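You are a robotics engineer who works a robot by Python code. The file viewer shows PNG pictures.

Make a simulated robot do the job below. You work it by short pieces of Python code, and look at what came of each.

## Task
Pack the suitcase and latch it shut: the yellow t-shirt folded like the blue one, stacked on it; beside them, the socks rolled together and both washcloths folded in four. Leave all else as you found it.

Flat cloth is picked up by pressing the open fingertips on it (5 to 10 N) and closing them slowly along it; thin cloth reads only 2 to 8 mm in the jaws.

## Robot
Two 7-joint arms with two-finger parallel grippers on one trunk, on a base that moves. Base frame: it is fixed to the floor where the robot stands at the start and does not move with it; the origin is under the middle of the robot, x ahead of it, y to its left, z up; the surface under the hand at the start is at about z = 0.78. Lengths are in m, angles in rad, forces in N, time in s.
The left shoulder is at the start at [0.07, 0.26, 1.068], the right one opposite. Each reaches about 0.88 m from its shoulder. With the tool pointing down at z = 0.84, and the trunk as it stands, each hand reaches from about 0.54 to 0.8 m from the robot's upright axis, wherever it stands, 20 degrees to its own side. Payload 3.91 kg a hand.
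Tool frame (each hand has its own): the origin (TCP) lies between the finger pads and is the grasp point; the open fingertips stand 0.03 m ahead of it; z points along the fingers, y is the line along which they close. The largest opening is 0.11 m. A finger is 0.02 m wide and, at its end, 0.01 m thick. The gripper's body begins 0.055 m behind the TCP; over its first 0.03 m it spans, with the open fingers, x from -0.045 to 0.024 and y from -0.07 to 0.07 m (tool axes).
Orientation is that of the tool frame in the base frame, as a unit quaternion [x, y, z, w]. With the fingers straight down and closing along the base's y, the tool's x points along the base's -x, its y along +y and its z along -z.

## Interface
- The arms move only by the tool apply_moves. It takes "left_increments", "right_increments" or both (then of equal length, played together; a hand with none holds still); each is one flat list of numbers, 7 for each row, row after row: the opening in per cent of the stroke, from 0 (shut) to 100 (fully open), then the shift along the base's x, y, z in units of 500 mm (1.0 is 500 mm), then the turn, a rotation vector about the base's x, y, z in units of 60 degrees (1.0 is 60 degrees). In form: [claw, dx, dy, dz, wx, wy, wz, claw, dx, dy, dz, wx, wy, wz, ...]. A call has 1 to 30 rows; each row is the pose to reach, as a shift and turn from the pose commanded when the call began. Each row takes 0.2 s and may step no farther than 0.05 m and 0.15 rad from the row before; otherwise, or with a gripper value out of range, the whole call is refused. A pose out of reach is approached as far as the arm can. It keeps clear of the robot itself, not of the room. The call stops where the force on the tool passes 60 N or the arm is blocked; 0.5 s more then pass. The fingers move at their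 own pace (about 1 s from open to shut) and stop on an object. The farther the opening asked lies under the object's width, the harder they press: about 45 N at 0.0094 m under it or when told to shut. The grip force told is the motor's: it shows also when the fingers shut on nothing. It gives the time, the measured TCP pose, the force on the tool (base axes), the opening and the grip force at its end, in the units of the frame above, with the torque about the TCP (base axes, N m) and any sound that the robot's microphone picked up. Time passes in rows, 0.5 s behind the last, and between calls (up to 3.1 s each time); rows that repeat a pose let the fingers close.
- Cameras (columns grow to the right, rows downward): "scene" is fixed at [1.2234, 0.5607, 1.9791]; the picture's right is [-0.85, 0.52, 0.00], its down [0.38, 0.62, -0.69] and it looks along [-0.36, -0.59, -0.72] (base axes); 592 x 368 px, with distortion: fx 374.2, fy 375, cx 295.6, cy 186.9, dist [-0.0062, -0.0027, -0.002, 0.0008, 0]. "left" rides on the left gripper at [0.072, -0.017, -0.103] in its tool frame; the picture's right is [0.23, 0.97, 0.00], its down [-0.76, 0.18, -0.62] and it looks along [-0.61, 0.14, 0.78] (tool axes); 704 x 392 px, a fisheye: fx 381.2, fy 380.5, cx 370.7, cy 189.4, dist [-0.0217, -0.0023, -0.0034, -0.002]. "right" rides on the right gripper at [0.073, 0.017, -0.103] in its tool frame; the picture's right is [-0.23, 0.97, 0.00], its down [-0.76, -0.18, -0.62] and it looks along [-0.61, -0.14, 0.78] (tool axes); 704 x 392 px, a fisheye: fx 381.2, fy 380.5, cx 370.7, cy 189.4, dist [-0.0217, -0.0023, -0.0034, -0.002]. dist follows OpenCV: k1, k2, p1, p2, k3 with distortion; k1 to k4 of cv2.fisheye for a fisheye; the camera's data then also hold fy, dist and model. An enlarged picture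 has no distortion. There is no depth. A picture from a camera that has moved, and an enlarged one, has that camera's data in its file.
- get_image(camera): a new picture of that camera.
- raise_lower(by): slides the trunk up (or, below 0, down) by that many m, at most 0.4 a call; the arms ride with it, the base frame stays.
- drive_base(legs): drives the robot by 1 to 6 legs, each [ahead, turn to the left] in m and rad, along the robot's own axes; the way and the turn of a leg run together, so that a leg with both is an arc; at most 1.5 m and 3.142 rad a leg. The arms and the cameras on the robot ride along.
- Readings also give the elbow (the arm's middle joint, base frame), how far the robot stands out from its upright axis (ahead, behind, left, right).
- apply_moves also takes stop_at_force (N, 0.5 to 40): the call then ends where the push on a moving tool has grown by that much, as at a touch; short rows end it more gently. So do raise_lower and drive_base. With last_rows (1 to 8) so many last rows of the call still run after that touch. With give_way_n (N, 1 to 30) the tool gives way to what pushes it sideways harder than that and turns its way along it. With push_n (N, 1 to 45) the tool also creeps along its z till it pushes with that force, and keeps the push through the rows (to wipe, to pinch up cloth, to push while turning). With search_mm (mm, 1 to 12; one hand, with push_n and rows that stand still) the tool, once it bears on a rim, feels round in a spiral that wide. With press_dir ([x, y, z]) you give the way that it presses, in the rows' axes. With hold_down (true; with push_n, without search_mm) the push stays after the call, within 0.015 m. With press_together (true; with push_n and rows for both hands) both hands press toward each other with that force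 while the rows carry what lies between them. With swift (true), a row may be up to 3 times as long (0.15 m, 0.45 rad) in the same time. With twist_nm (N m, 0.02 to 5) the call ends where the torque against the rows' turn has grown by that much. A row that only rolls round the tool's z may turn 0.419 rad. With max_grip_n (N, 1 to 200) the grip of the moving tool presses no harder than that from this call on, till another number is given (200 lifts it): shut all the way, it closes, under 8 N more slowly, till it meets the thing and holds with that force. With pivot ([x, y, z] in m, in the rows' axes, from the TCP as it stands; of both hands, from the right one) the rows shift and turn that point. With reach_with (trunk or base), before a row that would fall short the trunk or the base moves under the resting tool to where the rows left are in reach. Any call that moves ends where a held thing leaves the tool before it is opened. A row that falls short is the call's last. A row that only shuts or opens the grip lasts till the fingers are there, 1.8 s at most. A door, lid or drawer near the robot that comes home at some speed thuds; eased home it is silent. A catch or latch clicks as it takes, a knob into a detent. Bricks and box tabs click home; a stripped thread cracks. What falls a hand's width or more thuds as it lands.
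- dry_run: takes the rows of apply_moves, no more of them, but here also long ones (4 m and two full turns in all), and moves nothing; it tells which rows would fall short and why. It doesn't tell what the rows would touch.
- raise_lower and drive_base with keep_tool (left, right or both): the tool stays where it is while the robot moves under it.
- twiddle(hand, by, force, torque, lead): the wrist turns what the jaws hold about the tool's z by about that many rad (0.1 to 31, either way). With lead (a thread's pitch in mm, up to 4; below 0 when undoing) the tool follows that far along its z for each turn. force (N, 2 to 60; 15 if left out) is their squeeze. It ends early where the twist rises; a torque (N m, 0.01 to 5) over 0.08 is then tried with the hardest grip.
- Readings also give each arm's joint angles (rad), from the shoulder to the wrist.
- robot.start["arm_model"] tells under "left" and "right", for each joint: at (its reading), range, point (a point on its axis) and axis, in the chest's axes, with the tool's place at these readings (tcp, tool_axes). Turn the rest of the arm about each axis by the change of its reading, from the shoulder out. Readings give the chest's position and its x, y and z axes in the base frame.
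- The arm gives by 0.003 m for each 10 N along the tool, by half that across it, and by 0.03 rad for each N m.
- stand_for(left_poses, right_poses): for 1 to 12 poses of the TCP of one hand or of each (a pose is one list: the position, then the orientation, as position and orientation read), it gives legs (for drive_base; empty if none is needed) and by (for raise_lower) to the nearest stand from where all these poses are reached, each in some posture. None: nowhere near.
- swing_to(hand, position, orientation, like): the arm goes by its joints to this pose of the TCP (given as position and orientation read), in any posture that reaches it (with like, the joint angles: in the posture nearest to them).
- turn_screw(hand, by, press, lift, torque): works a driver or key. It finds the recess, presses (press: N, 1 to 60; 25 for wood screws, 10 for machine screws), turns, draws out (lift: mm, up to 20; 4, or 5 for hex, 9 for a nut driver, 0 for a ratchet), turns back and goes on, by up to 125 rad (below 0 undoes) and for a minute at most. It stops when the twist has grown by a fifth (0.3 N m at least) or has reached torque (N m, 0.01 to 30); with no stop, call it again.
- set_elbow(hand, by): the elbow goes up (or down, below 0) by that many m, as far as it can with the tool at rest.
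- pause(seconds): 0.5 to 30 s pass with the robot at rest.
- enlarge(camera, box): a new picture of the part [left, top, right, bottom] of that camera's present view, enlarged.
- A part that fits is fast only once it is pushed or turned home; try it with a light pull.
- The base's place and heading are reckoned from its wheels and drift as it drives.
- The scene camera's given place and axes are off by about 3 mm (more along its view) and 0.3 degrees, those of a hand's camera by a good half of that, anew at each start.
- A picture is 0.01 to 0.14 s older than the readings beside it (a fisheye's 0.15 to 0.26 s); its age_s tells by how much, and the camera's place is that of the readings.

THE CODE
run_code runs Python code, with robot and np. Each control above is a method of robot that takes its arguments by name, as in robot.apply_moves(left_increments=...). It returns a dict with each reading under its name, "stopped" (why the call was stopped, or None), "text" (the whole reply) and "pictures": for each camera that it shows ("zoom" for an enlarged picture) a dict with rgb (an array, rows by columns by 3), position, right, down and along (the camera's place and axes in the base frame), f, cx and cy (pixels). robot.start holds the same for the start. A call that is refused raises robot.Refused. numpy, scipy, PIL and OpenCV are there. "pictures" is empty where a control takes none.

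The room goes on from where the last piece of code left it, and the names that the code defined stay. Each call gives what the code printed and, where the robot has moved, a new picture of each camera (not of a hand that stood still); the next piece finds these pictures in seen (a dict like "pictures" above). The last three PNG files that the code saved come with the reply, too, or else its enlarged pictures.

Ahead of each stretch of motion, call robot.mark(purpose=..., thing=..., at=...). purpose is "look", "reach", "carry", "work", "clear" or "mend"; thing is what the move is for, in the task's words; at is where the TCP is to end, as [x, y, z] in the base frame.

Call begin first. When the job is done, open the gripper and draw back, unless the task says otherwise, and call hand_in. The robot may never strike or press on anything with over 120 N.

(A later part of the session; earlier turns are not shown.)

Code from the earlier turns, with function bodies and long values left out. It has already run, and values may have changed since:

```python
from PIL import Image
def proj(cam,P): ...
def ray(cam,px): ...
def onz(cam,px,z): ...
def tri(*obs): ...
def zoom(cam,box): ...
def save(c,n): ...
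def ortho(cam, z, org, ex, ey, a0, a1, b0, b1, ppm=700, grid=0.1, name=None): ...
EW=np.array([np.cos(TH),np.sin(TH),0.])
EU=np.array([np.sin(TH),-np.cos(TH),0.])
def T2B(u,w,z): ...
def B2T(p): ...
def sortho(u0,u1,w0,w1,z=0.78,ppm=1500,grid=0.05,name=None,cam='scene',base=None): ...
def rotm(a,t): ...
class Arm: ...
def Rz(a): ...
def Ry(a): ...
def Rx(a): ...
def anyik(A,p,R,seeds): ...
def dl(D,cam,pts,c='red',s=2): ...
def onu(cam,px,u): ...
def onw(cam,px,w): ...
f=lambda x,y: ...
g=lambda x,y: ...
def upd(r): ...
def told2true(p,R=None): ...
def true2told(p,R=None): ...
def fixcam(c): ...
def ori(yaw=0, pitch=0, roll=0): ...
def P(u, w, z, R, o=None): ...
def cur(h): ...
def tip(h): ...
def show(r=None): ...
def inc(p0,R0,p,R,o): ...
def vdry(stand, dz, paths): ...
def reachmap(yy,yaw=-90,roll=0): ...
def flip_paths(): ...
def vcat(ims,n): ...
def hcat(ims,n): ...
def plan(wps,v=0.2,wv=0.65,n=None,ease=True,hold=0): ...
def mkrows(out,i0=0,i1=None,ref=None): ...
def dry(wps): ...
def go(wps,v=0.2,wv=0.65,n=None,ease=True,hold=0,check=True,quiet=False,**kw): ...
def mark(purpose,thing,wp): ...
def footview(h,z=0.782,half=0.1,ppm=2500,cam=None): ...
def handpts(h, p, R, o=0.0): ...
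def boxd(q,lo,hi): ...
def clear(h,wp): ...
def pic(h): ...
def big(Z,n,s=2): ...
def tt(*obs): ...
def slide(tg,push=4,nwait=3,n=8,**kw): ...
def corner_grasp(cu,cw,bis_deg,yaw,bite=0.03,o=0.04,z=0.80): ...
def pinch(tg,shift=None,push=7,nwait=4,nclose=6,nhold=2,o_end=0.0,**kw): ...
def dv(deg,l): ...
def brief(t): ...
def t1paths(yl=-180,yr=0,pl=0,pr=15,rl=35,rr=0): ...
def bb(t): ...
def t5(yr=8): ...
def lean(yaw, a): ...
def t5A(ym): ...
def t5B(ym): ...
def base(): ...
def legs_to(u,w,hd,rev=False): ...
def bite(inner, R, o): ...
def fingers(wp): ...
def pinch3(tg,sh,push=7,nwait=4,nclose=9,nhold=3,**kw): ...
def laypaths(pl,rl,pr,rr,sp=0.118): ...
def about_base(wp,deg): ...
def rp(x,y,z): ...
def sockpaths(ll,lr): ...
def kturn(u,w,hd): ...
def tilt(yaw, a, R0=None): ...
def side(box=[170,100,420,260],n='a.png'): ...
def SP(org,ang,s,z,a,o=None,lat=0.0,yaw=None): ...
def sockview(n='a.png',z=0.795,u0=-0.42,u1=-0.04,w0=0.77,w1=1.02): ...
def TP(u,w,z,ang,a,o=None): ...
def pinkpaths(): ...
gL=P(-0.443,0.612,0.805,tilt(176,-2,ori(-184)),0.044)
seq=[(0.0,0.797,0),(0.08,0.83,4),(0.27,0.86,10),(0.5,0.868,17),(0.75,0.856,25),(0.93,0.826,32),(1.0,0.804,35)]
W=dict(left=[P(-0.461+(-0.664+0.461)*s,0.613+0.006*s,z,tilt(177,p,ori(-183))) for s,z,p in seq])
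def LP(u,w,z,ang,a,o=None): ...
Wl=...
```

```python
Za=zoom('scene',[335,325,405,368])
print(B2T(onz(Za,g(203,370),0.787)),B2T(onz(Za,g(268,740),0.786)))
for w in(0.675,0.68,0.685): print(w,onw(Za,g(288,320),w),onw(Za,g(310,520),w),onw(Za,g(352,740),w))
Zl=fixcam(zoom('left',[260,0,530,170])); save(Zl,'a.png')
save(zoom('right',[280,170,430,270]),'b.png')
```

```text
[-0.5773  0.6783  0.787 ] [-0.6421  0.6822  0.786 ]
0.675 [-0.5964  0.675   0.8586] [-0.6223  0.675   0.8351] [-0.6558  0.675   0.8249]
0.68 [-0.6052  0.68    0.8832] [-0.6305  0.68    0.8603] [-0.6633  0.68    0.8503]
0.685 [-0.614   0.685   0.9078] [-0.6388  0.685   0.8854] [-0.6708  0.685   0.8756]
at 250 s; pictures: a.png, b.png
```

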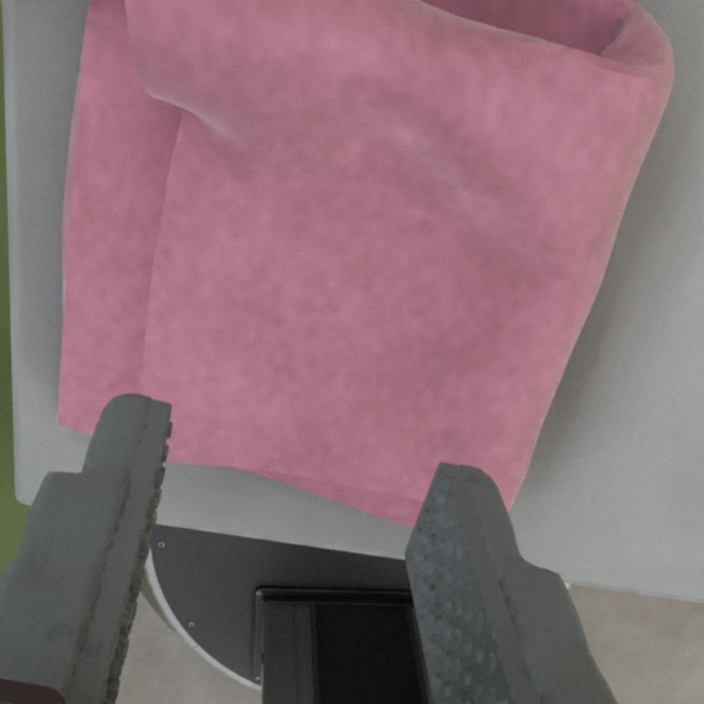

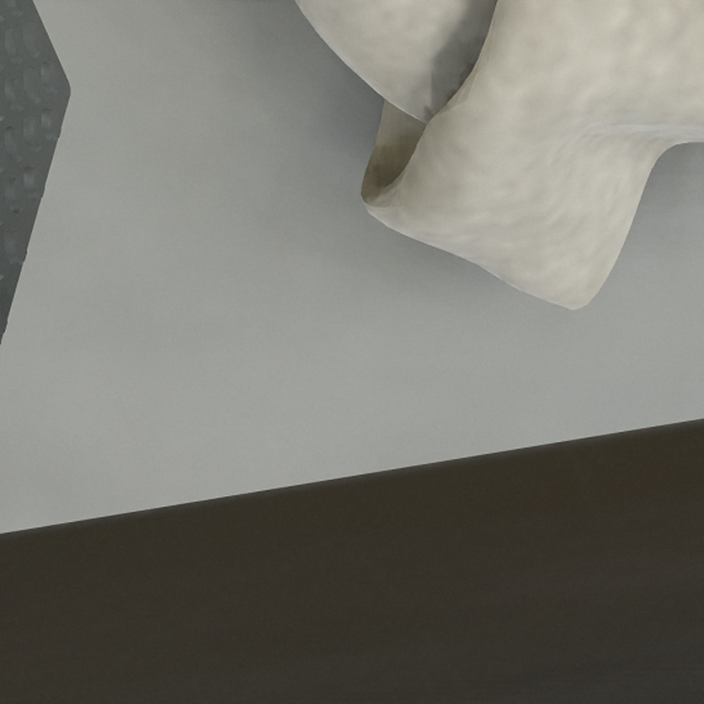

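```python
print(tt((Za,g(287,325)),(Zl,(640,76))),tt((Za,g(305,480)),(Zl,(545,45))),tt((Za,g(322,620)),(Zl,(470,22))))
print(B2T(onz(Zl,(60,425),0.787)),B2T(onz(Zl,(143,400),0.793)),B2T(onz(Zl,(182,110),0.793)),B2T(onz(Zl,(80,60),0.787)))
```

```text
(array([-0.5764,  0.6672,  0.8219]), array([0.0073, 0.0073])) (array([-0.5836,  0.6636,  0.7669]), array([0.0093, 0.0093])) (array([-0.5955,  0.6612,  0.7248]), array([0.0104, 0.0104]))
[-0.6883  0.5525  0.787 ] [-0.6639  0.5675  0.793 ] [-0.6604  0.6408  0.793 ] [-0.6853  0.6457  0.787 ]
at 250 s; pictures: none, as the robot has not moved
```

```python
Wl=[LP(-0.565,0.607,0.86,180,0,0.046),LP(-0.538,0.61,0.828,180,-3,0.046),LP(-0.54,0.611,0.812,180,-3,0.046)]
Wr=[TP(-0.30,0.76,0.91,160,0,0.09),TP(-0.345,0.835,0.885,205,0,0.105),TP(-0.35,0.845,0.875,211,0,0.106)]
mark("reach","pink washcloth",Wl[-1])
r=go(dict(left=Wl,right=Wr),v=0.14,wv=0.68)
mark("mend","pink washcloth",LP(-0.564,0.612,0.795,180,-3))
r=go(dict(left=[LP(-0.552,0.612,0.803,180,-3),LP(-0.564,0.612,0.797,180,-3)]),v=0.03)
hcat([ortho(pic('left'),0.79,[0,0],EU,EW,-0.74,-0.50,0.5,0.74,ppm=2083,grid=0.02),footview('right',z=0.80)],'b.png')
```

```text
rows 14
left tip [-0.5401  0.611   0.8118] zdir [-0.05 -0.   -1.  ] F [0.3 0.1 0.2] w 0.0446 gf 0.0 q [ 1.41 -0.08 -2.02  1.56 -1.19 -0.16 -0.07]
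right tip [-0.3504  0.8451  0.8756] zdir [ 0.  0. -1.] F [-0.1  0.1  0. ] w 0.1043 gf 0.0 q [ 1.6   0.23 -2.19  1.09 -1.02  0.3  -1.03]
t 253.2 base [-0.4724  0.1856] head 8.4 chest z 1.2818
rows 7
left tip [-0.5642  0.6124  0.7968] zdir [-0.05 -0.   -1.  ] F [0.4 0.2 0.7] w 0.0446 gf 0.0 q [ 1.39 -0.02 -2.04  1.57 -1.16 -0.18 -0.12]
right tip [-0.3503  0.8453  0.8753] zdir [ 0.  0. -1.] F [-0.1  0.1 -0.1] w 0.1043 gf 0.0 q [ 1.6   0.23 -2.19  1.09 -1.02  0.3  -1.02]
t 254.8 base [-0.4724  0.1856] head 8.4 chest z 1.2818
at 255 s; pictures: scene, right, left, b.png
```

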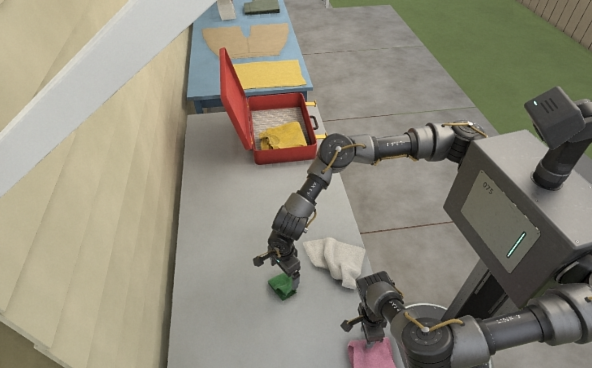

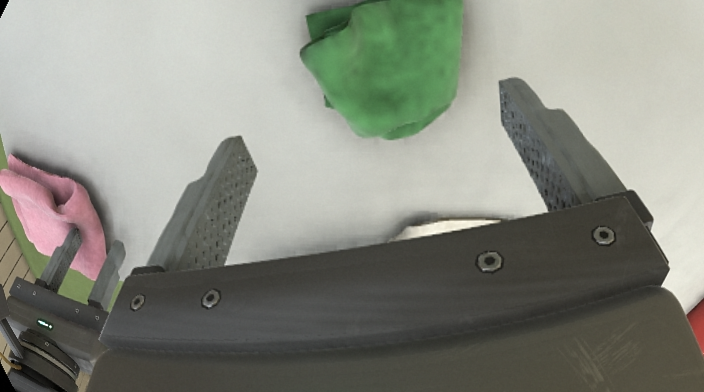

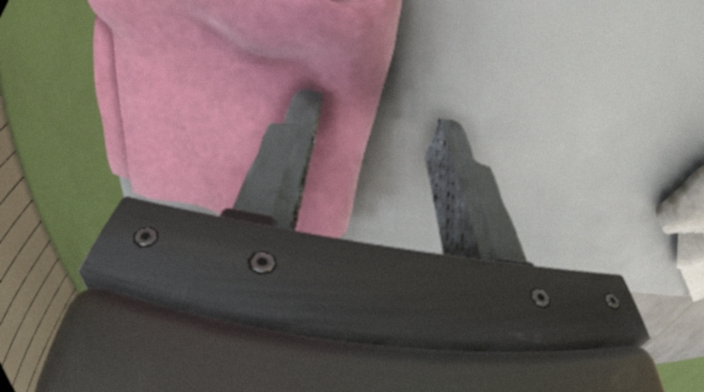

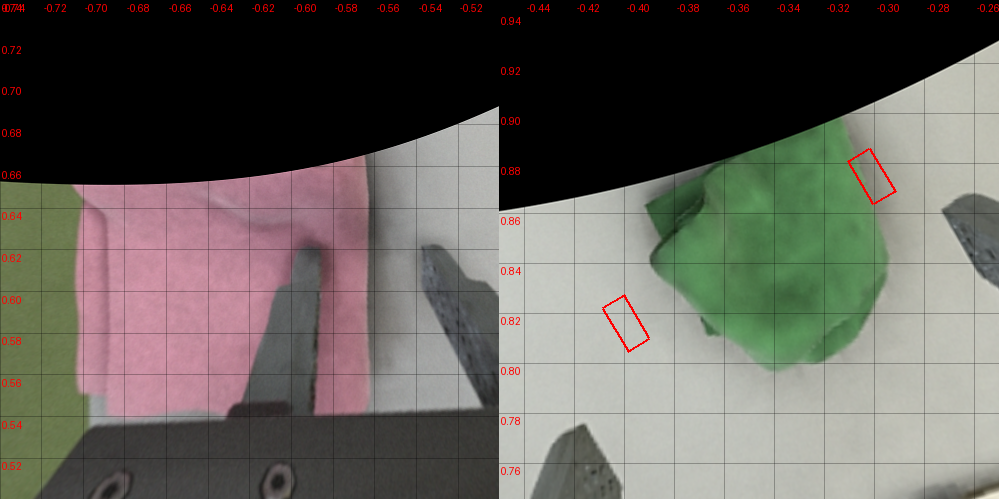

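```python
print(tip('left'), tip('right'), base())
```

```text
[-0.5642  0.6124  0.7968] [-0.3503  0.8453  0.8753] [-0.4724  0.1856  8.3531]
at 255 s; pictures: none, as the robot has not moved
```

```python
cl=pic('left'); cr=pic('right'); cs=robot.get_image(camera='scene')['pictures']['scene']
vcat([Image.fromarray(cl['rgb']),Image.fromarray(cr['rgb'])],'a.png')
hcat([footview('left',0.80),footview('right',0.80)],'b.png')
big(cs,'c.png',2)
show()
```

```text
left tip [-0.5642  0.6124  0.7968] zdir [-0.05 -0.   -1.  ] F [0.4 0.2 0.7] w 0.0446 gf 0.0 q [ 1.39 -0.02 -2.04  1.57 -1.16 -0.18 -0.12]
right tip [-0.3503  0.8453  0.8753] zdir [ 0.  0. -1.] F [-0.1  0.1 -0.1] w 0.1043 gf 0.0 q [ 1.6   0.23 -2.19  1.09 -1.02  0.3  -1.02]
t 254.8 base [-0.4724  0.1856] head 8.4 chest z 1.2818
at 255 s; pictures: a.png, b.png, c.png
```

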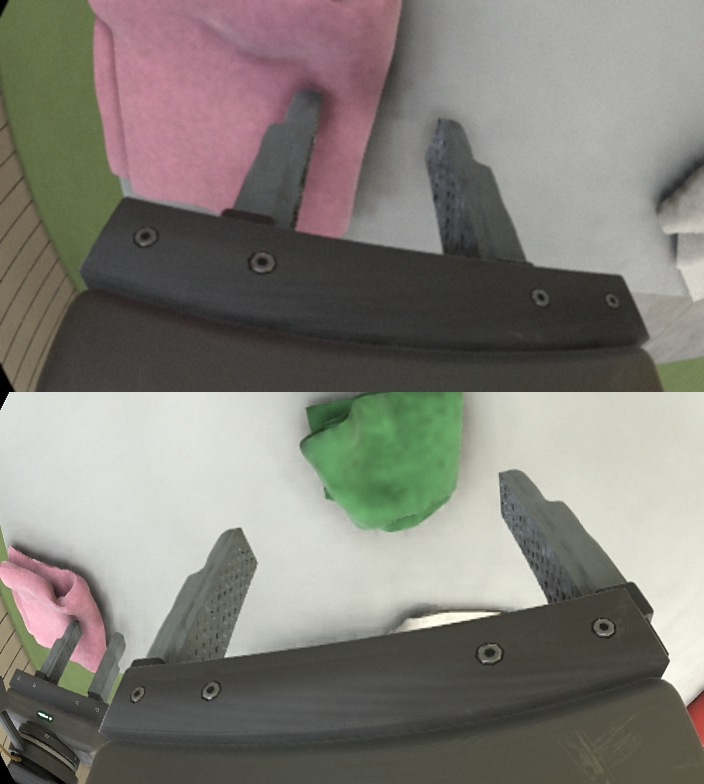

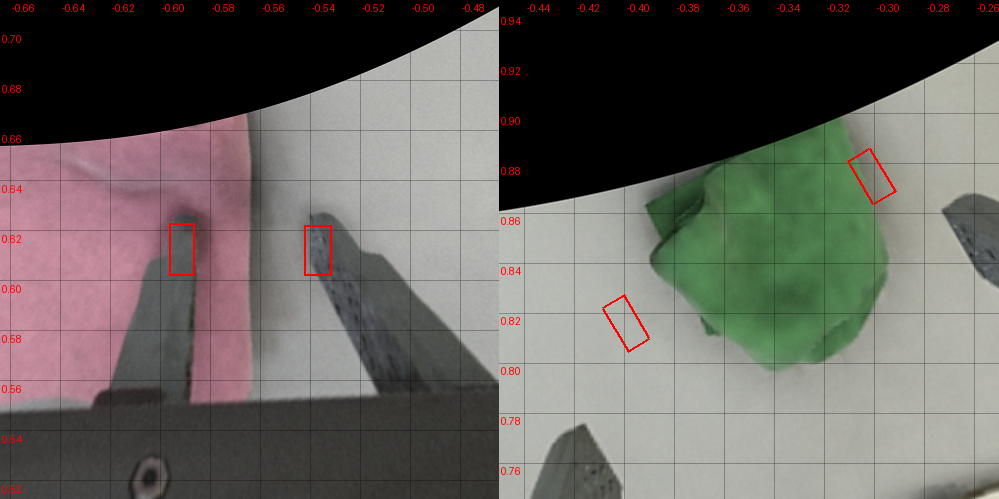

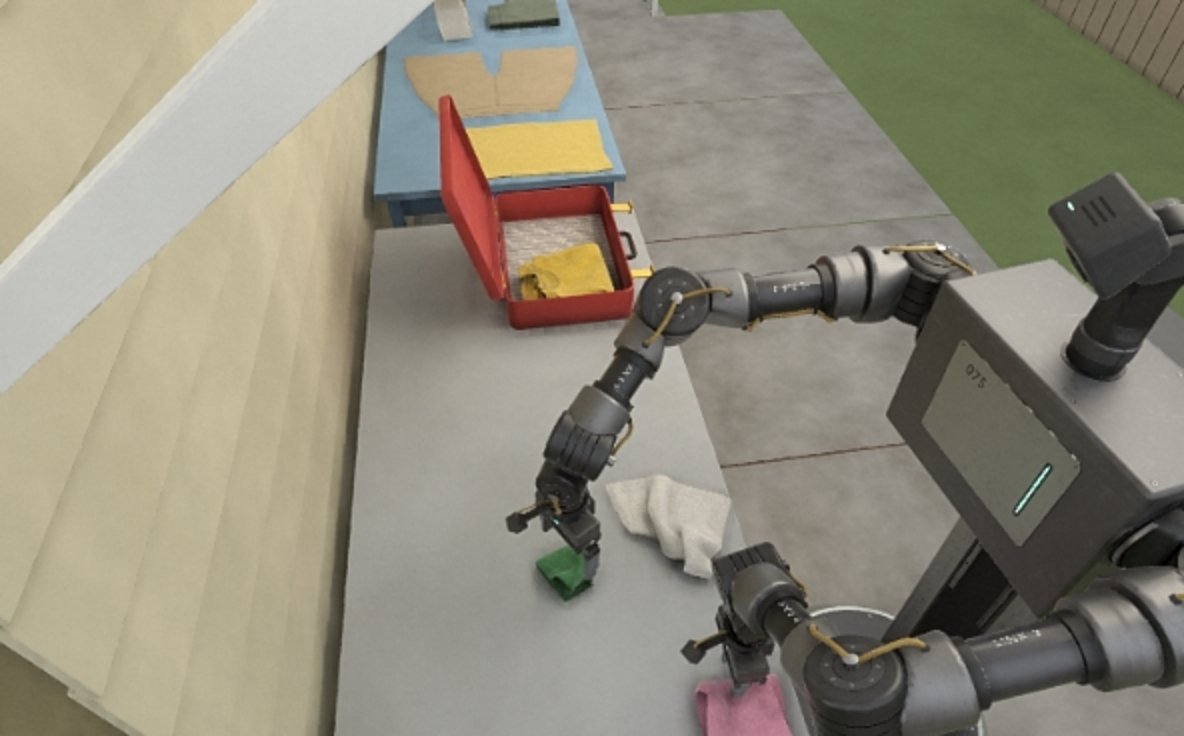

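```python
wp=LP(-0.564,0.612,0.795,180,-3,0.046)
mark('reach','pink washcloth',wp)
r=pinch3(dict(left=wp),dict(left=(-0.018,0,0)))
cl=pic('left'); cr=pic('right')
vcat([Image.fromarray(cl['rgb']),Image.fromarray(cr['rgb'])],'a.png')
Z=zoom('scene',[320,290,420,368]); big(Z,'b.png',1)
```

```text
left tip [-0.5806  0.6121  0.792 ] zdir [-0.05  0.   -1.  ] F [ 1.6 -0.3  6.7] w 0.0073 gf 10.7 q [ 1.39  0.01 -2.05  1.59 -1.15 -0.2  -0.13]
right tip [-0.35    0.8448  0.8755] zdir [ 0.  0. -1.] F [-0.   0.1 -0.1] w 0.1043 gf 0.1 q [ 1.6   0.23 -2.19  1.09 -1.02  0.3  -1.02]
t 258.6 base [-0.4724  0.1856] head 8.4 chest z 1.2817
at 259 s; pictures: scene, left, a.png, b.png
```

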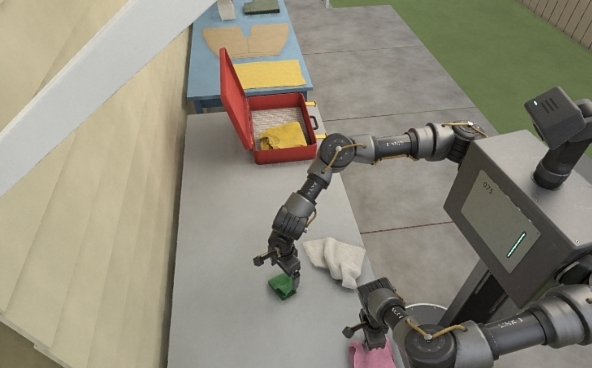

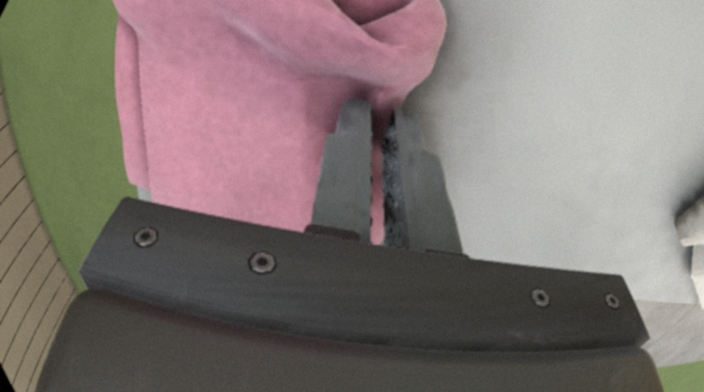

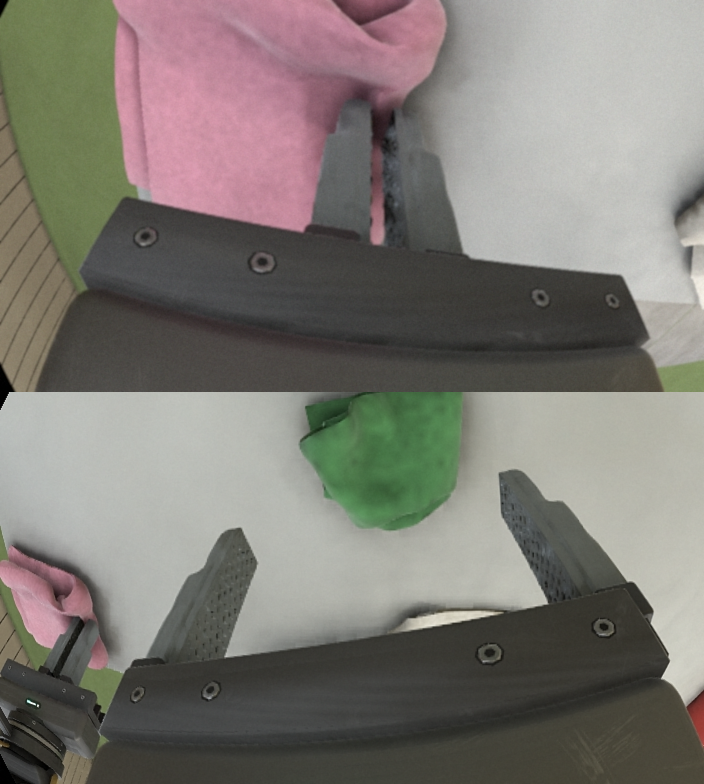

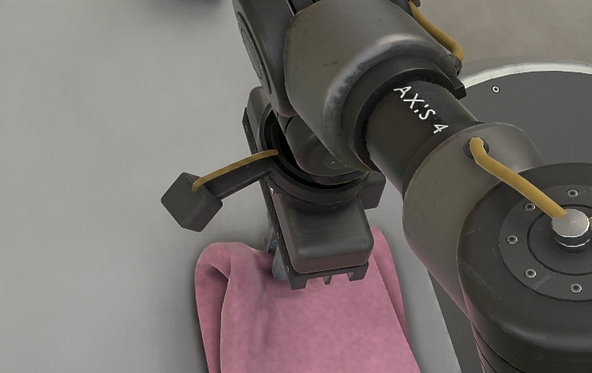

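```python
L=[LP(-0.588,0.612,0.84,180,-3,0),LP(-0.597,0.615,0.90,180,0,0),LP(-0.59,0.63,0.975,180,0,0)]
Rr=[TP(-0.345,0.854,0.855,211,0,0.11),TP(-0.344,0.855,0.82,211,0,0.11),TP(-0.344,0.855,0.788,211,0,0.11)]
mark('reach','socks',Rr[-1])
r=go(dict(left=L,right=Rr),v=0.1)
cl=pic('left'); cr=pic('right')
Z=zoom('scene',[250,255,400,368]); big(Z,'b.png',2)
```

```text
rows 12
left tip [-0.5917  0.6295  0.9722] zdir [-0. -0. -1.] F [-0.1  0.2 -0.3] w 0.003 gf 45.2 q [ 1.78  0.12 -1.92  1.87 -1.2   0.1   0.02]
right tip [-0.3439  0.8553  0.7877] zdir [ 0.  0. -1.] F [ 0.1  0.  -0.1] w 0.1092 gf 0.1 q [ 1.4   0.14 -2.23  0.77 -0.95  0.33 -1.18]
t 261.5 base [-0.4724  0.1856] head 8.4 chest z 1.2819
at 262 s; pictures: scene, right, left, b.png
```

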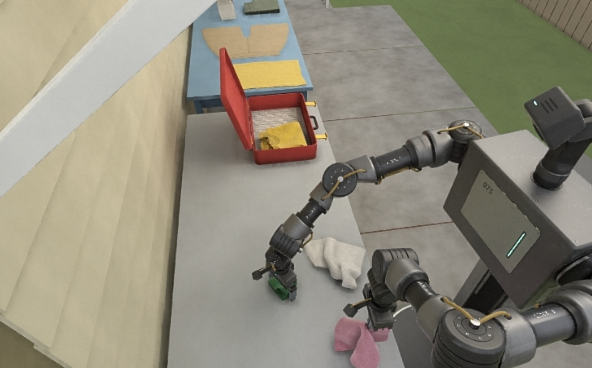

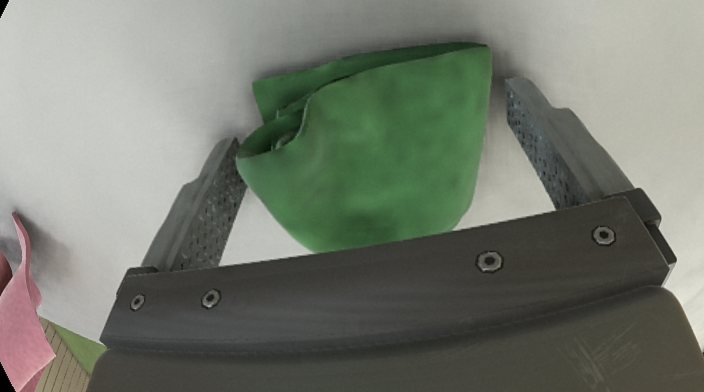

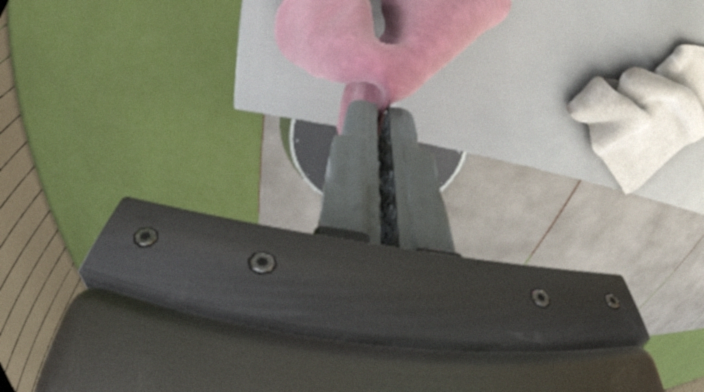

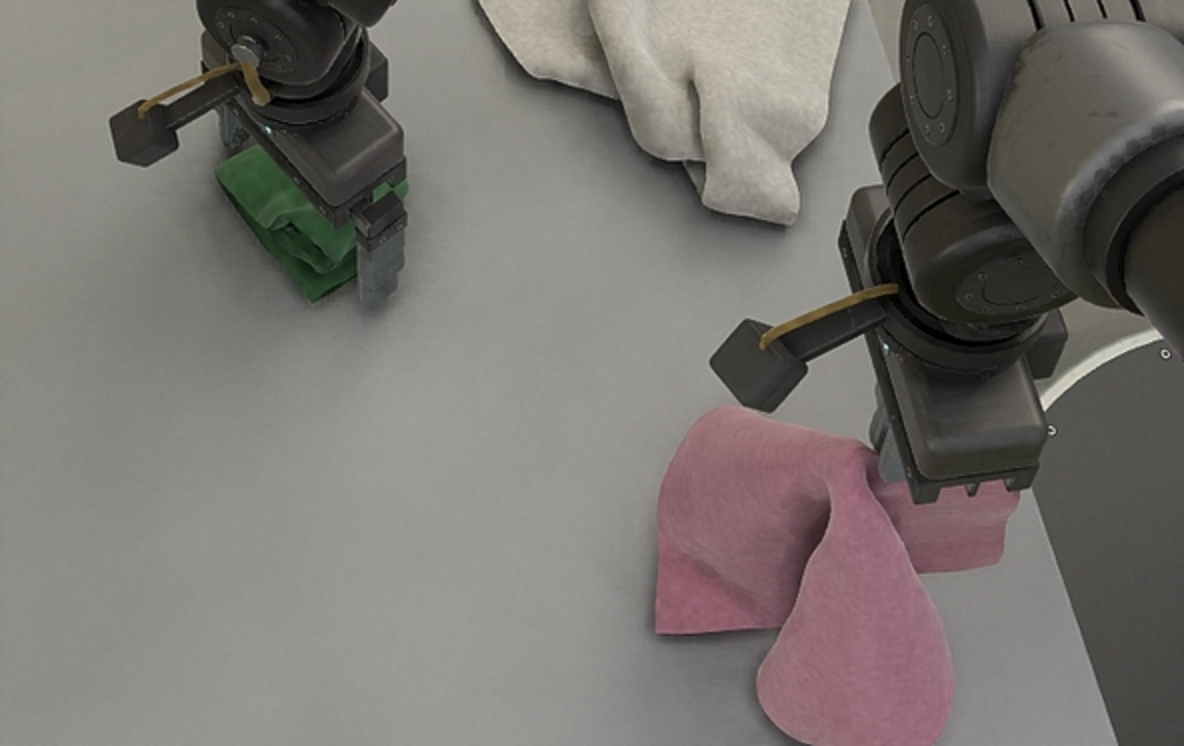

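```python
Z=zoom('scene',[315,300,405,368]); big(Z,'a.png',2)
Z2=zoom('right',[0,190,130,392]); big(Z2,'b.png',2)
Z3=zoom('left',[250,0,520,150]); big(Z3,'c.png',1)
```

```text
at 264 s; pictures: a.png, b.png, c.png
```

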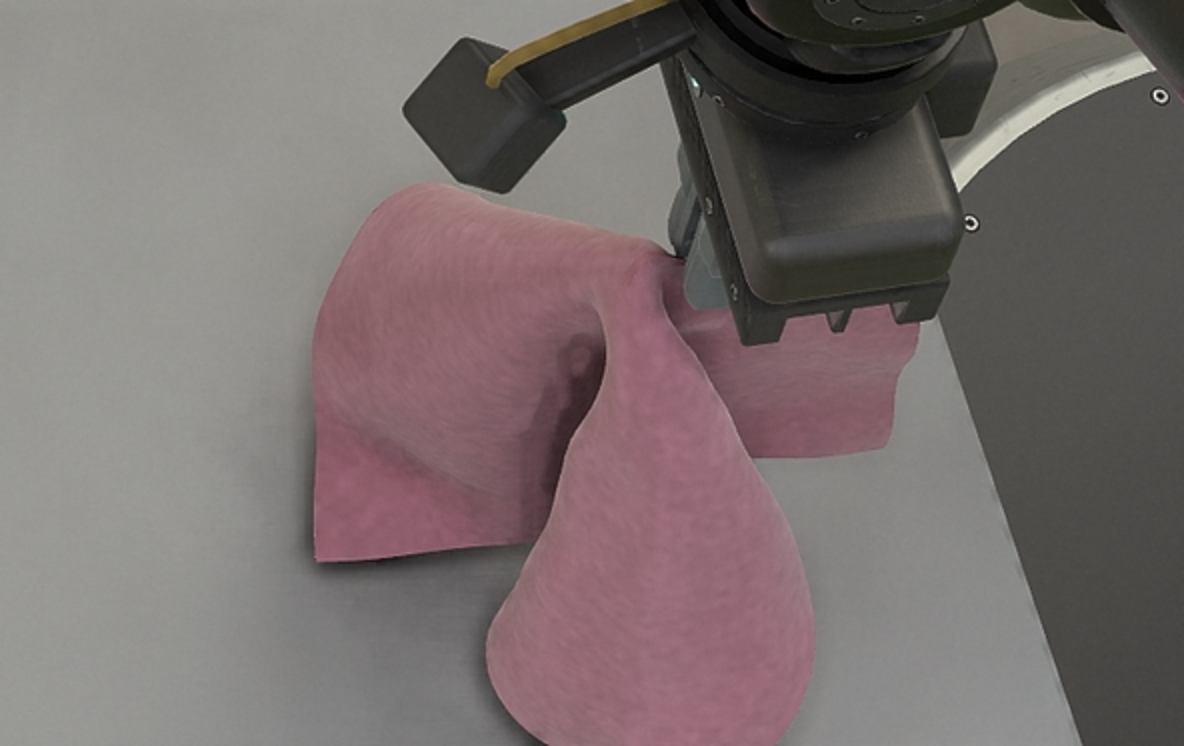

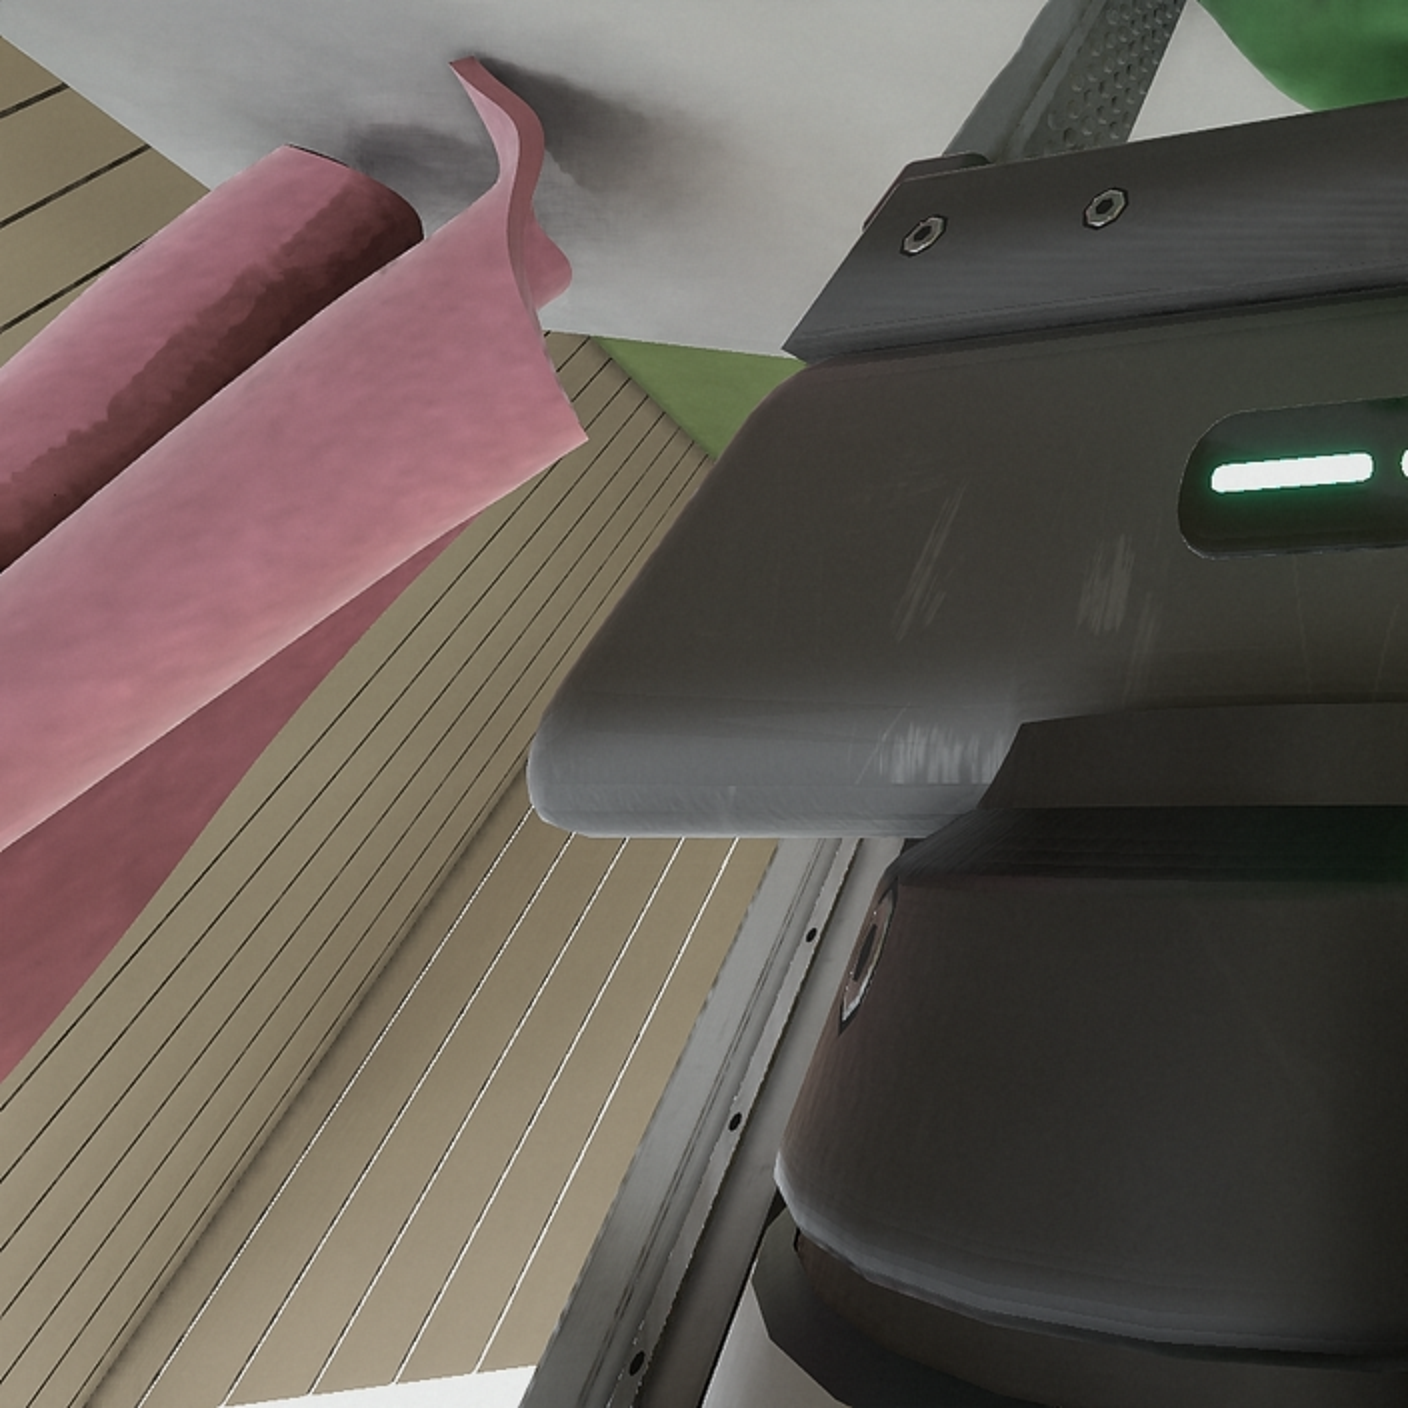

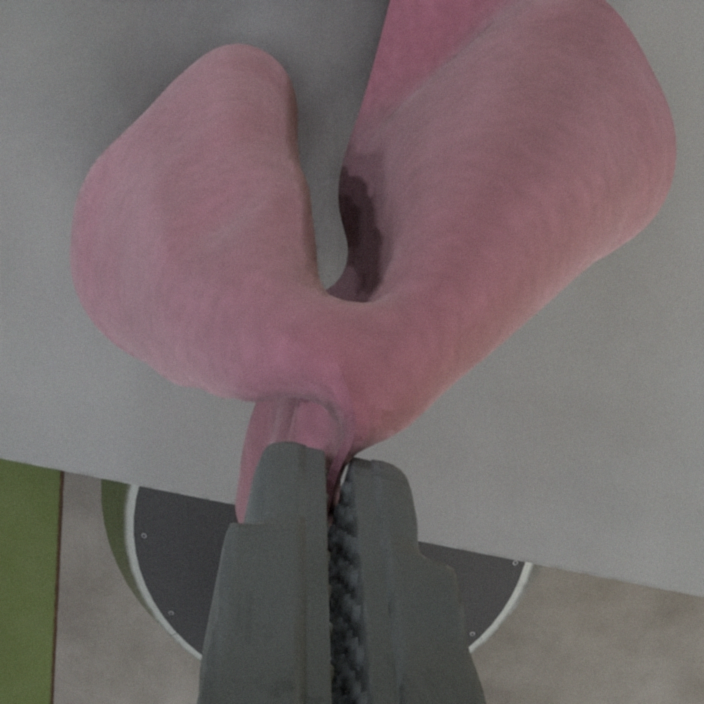

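```python
L=[LP(-0.575,0.72,1.035,180,0,0),LP(-0.565,0.85,1.035,180,0,0)]
Rr=[TP(-0.344,0.855,0.865,211,0,0.11),TP(-0.36,0.83,0.92,170,0,0.08)]
mark('mend','pink washcloth',L[-1])
print(bb(dry(dict(left=L+[LP(-0.565,0.80,0.98,180,0,0),LP(-0.565,0.60,0.805,180,0,0)],right=Rr+Rr[-1:]*2))))
r=go(dict(left=L,right=Rr),v=0.15)
Z=zoom('scene',[225,265,375,368]); big(Z,'b.png',2)
```

```text
left : row 2 (row 2: joint 2, 3 at its end; short by 0.009 m and 0.0 rad)
Traceback (most recent call last):
  File "code97", line 5, in <module>
    r=go(dict(left=L,right=Rr),v=0.15)
  File "code15", line 51, in go
    if 'every row is in reach' not in t: raise RuntimeError(t)
                                         ^^^^^^^^^^^^^^^^^^^^^
RuntimeError: left hand would fall short: row 12 (row 12: joint 2, 3 at its end (1 is at the shoulder); short by 0.009 m and 0.0 rad; another posture of the arm reaches the last pose; with reach_with the robot looks for a place from which the rows are in reach)
at 264 s; pictures: scene
```

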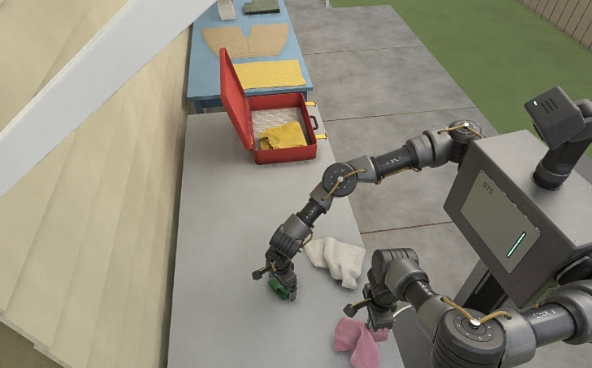

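```python
L=[P(-0.575,0.72,1.035,ori(-180,10),0),P(-0.565,0.85,1.035,ori(-180,18),0)]
print(bb(dry(dict(left=L+[P(-0.565,0.80,0.98,ori(-180,16),0),P(-0.565,0.60,0.805,ori(-180,10),0)],right=Rr+Rr[-1:]*2))))
r=go(dict(left=L,right=Rr),v=0.15)
Z=zoom('scene',[225,265,375,368]); big(Z,'b.png',2)
```

```text
every row is in reach
rows 12
left tip [-0.565   0.8506  1.0346] zdir [ 0.    0.31 -0.95] F [ 0.1 -0.1 -0.3] w 0.003 gf 44.9 q [ 1.81 -0.1  -2.02  1.09 -1.1   0.15 -0.46]
right tip [-0.3604  0.8306  0.9199] zdir [-0.01  0.01 -1.  ] F [-0.   0.1 -0.2] w 0.0792 gf 0.1 q [ 1.58  0.3  -1.93  1.18 -1.24  0.14 -0.35]
t 266.7 base [-0.4724  0.1856] head 8.4 chest z 1.2906
at 267 s; pictures: scene, right, left, b.png
```

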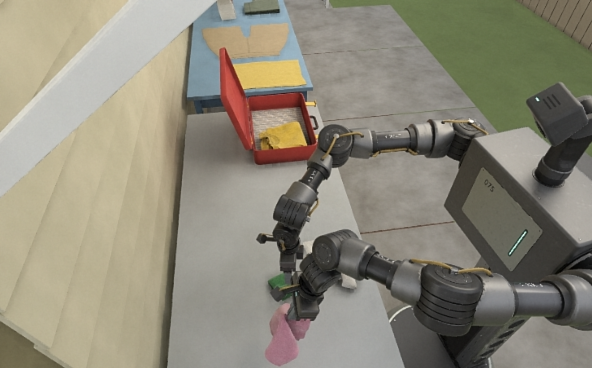

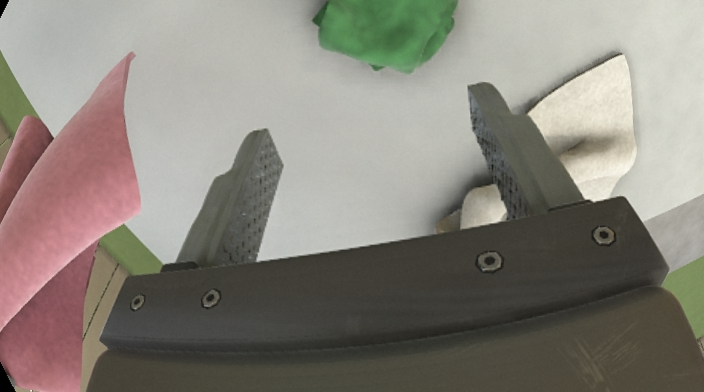

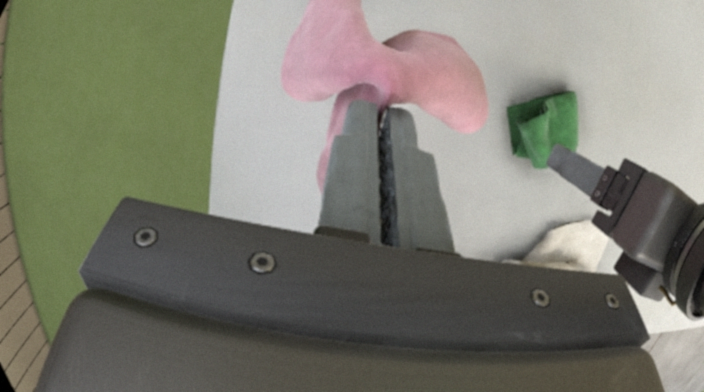

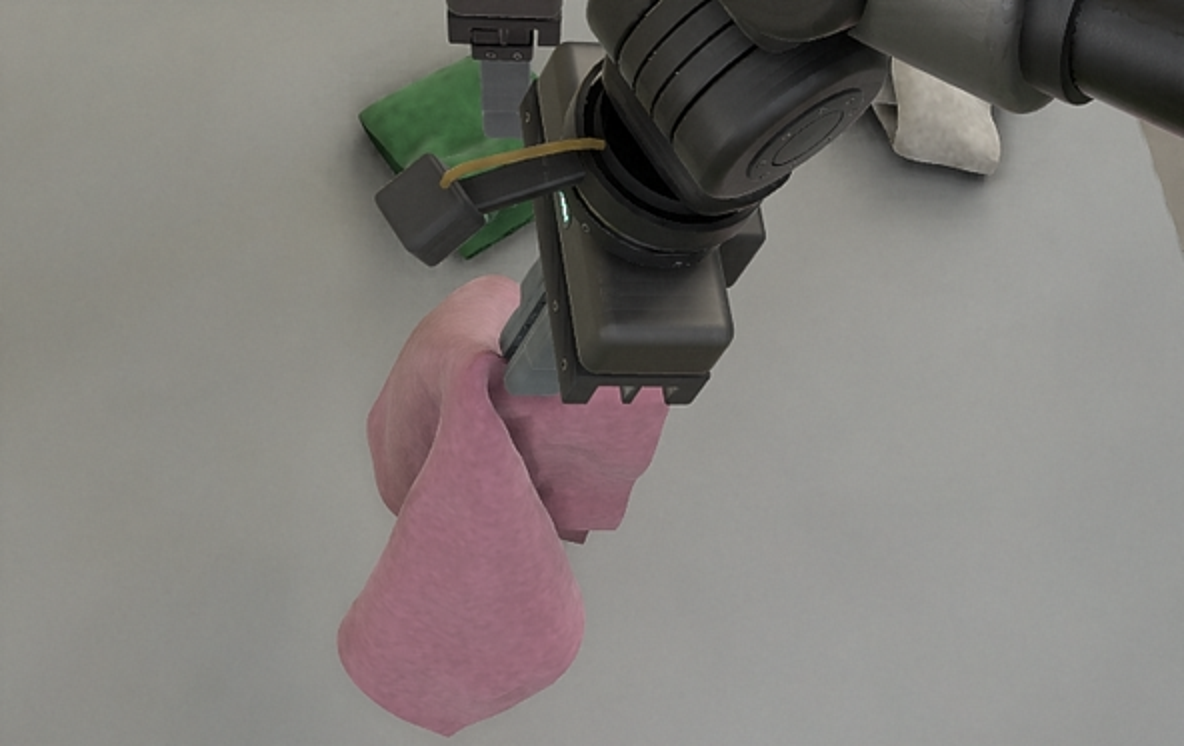

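```python
L=[P(-0.565,0.815,1.0,ori(-180,17),0),P(-0.565,0.745,0.935,ori(-180,15),0),P(-0.565,0.665,0.86,ori(-180,10),0),P(-0.565,0.60,0.815,ori(-180,5),0)]
mark('mend','pink washcloth',L[-1])
r=go(dict(left=L),v=0.13)
Z=sortho(-0.75,-0.3,0.5,0.95,0.785,1800,0.05,'a.png'); big(Z,'b.png',2)
cr=pic('right'); save(cr,'c.png')
```

```text
rows 15
left tip [-0.5654  0.5998  0.8152] zdir [-0.01  0.09 -1.  ] F [-0.1  0.2 -0.1] w 0.003 gf 44.8 q [ 1.44  0.   -2.09  1.75 -1.08 -0.31  0.01]
right tip [-0.3605  0.83    0.9199] zdir [-0.01  0.01 -1.  ] F [-0.2  0.   0. ] w 0.0792 gf 0.1 q [ 1.58  0.3  -1.93  1.18 -1.24  0.14 -0.34]
t 270.4 base [-0.4724  0.1856] head 8.4 chest z 1.2906
at 270 s; pictures: scene, left, a.png, b.png, c.png
```

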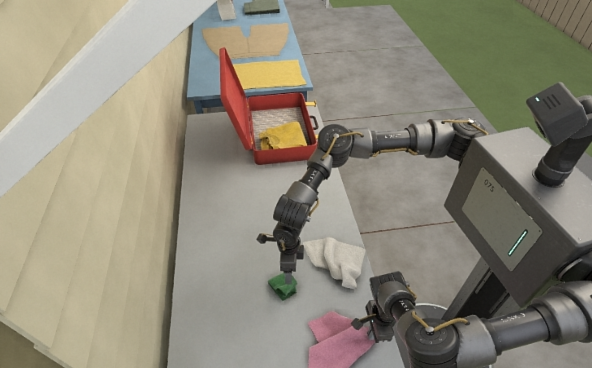

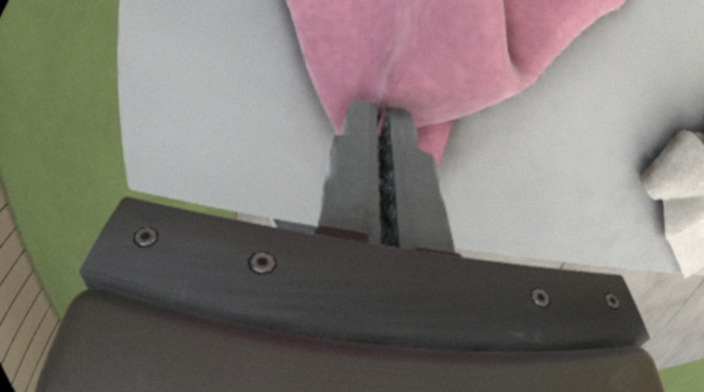

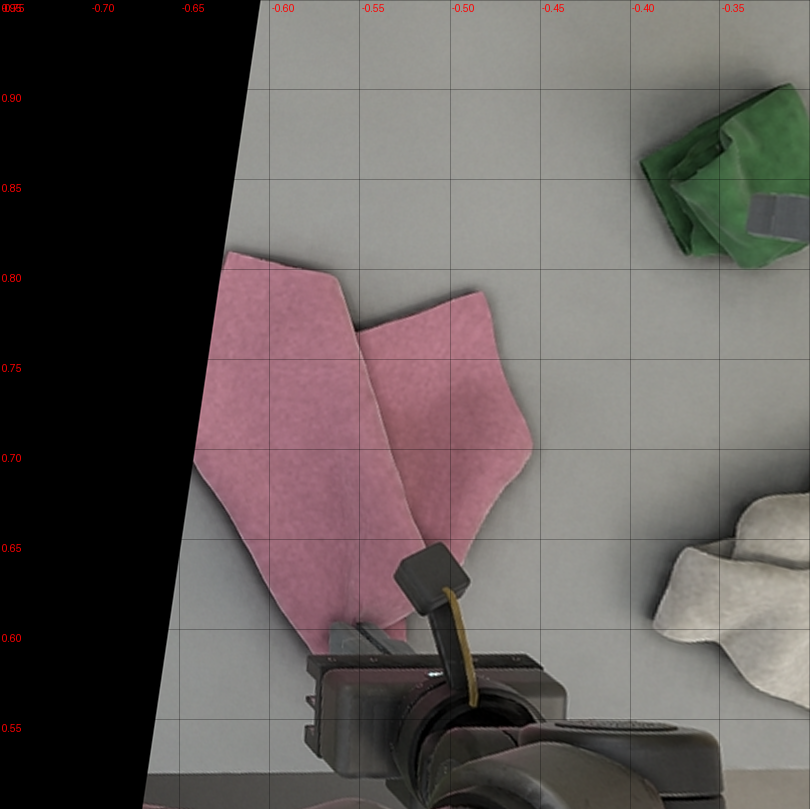

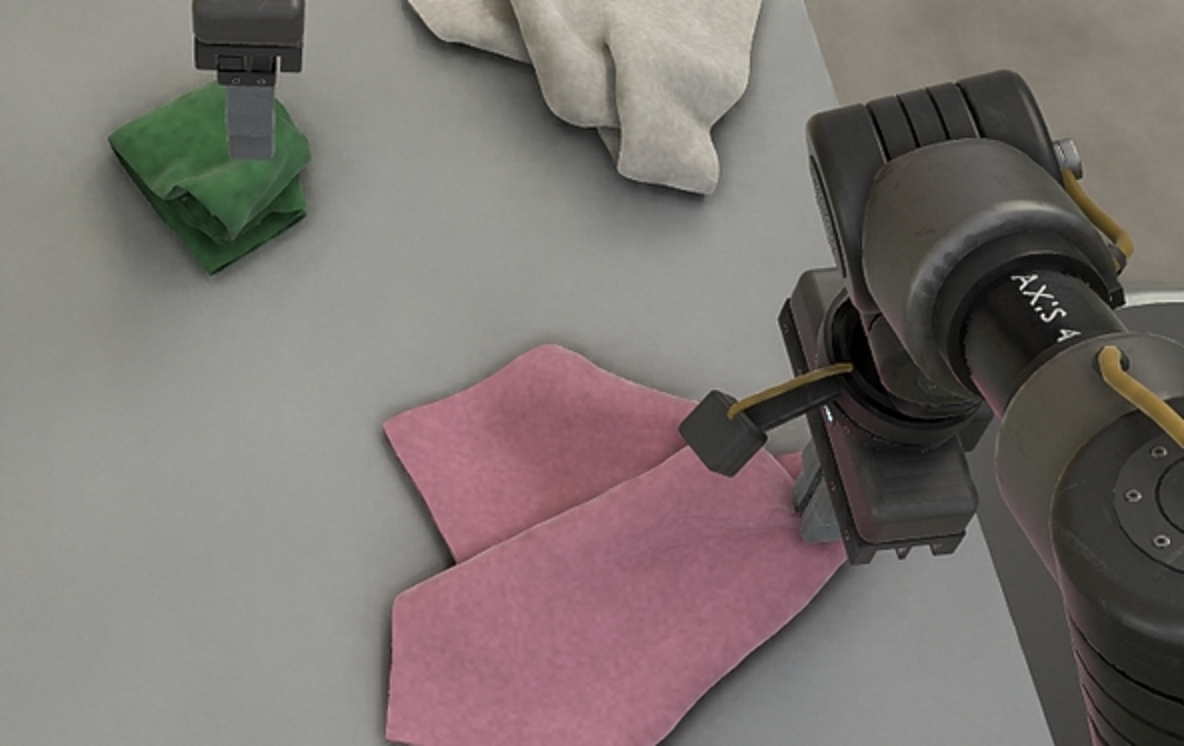

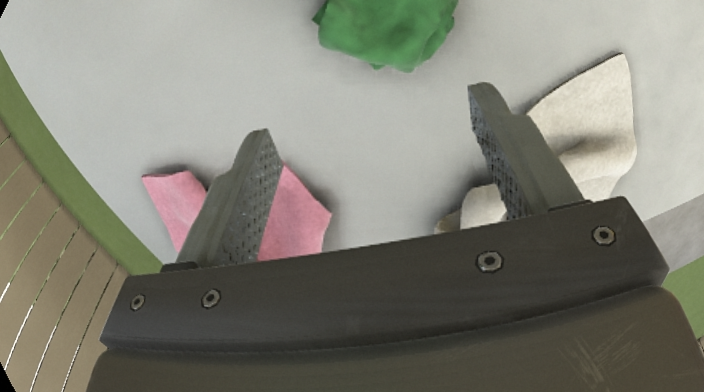

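```python
L=[P(-0.566,0.60,0.820,ori(-180,5),0.03),P(-0.60,0.645,0.875,ori(-155,3),0.046),P(-0.655,0.78,0.88,ori(-102),0.046)]
Rr=[TP(-0.385,0.82,0.91,155,0,0.07),TP(-0.46,0.79,0.865,118,0,0.05),TP(-0.496,0.776,0.803,105,0,0.046)]
mark('mend','pink washcloth',Rr[-1])
r=go(dict(left=L,right=Rr),v=0.18,wv=0.7)
hcat([footview('left',0.785),footview('right',0.785)],'a.png')
```

```text
rows 16
left tip [-0.6548  0.7802  0.8798] zdir [ 0.  0. -1.] F [ 0.  -0.1  0. ] w 0.0455 gf 0.1 q [ 1.49  0.05 -1.91  0.98 -1.24  0.12  0.61]
right tip [-0.4963  0.7759  0.8028] zdir [ 0.   -0.01 -1.  ] F [-0.2  0.1 -0.2] w 0.0472 gf 0.0 q [ 1.33 -0.05 -1.9   0.84 -1.18  0.03  0.82]
t 274.0 base [-0.4724  0.1856] head 8.4 chest z 1.2903
at 274 s; pictures: scene, right, left, a.png
```

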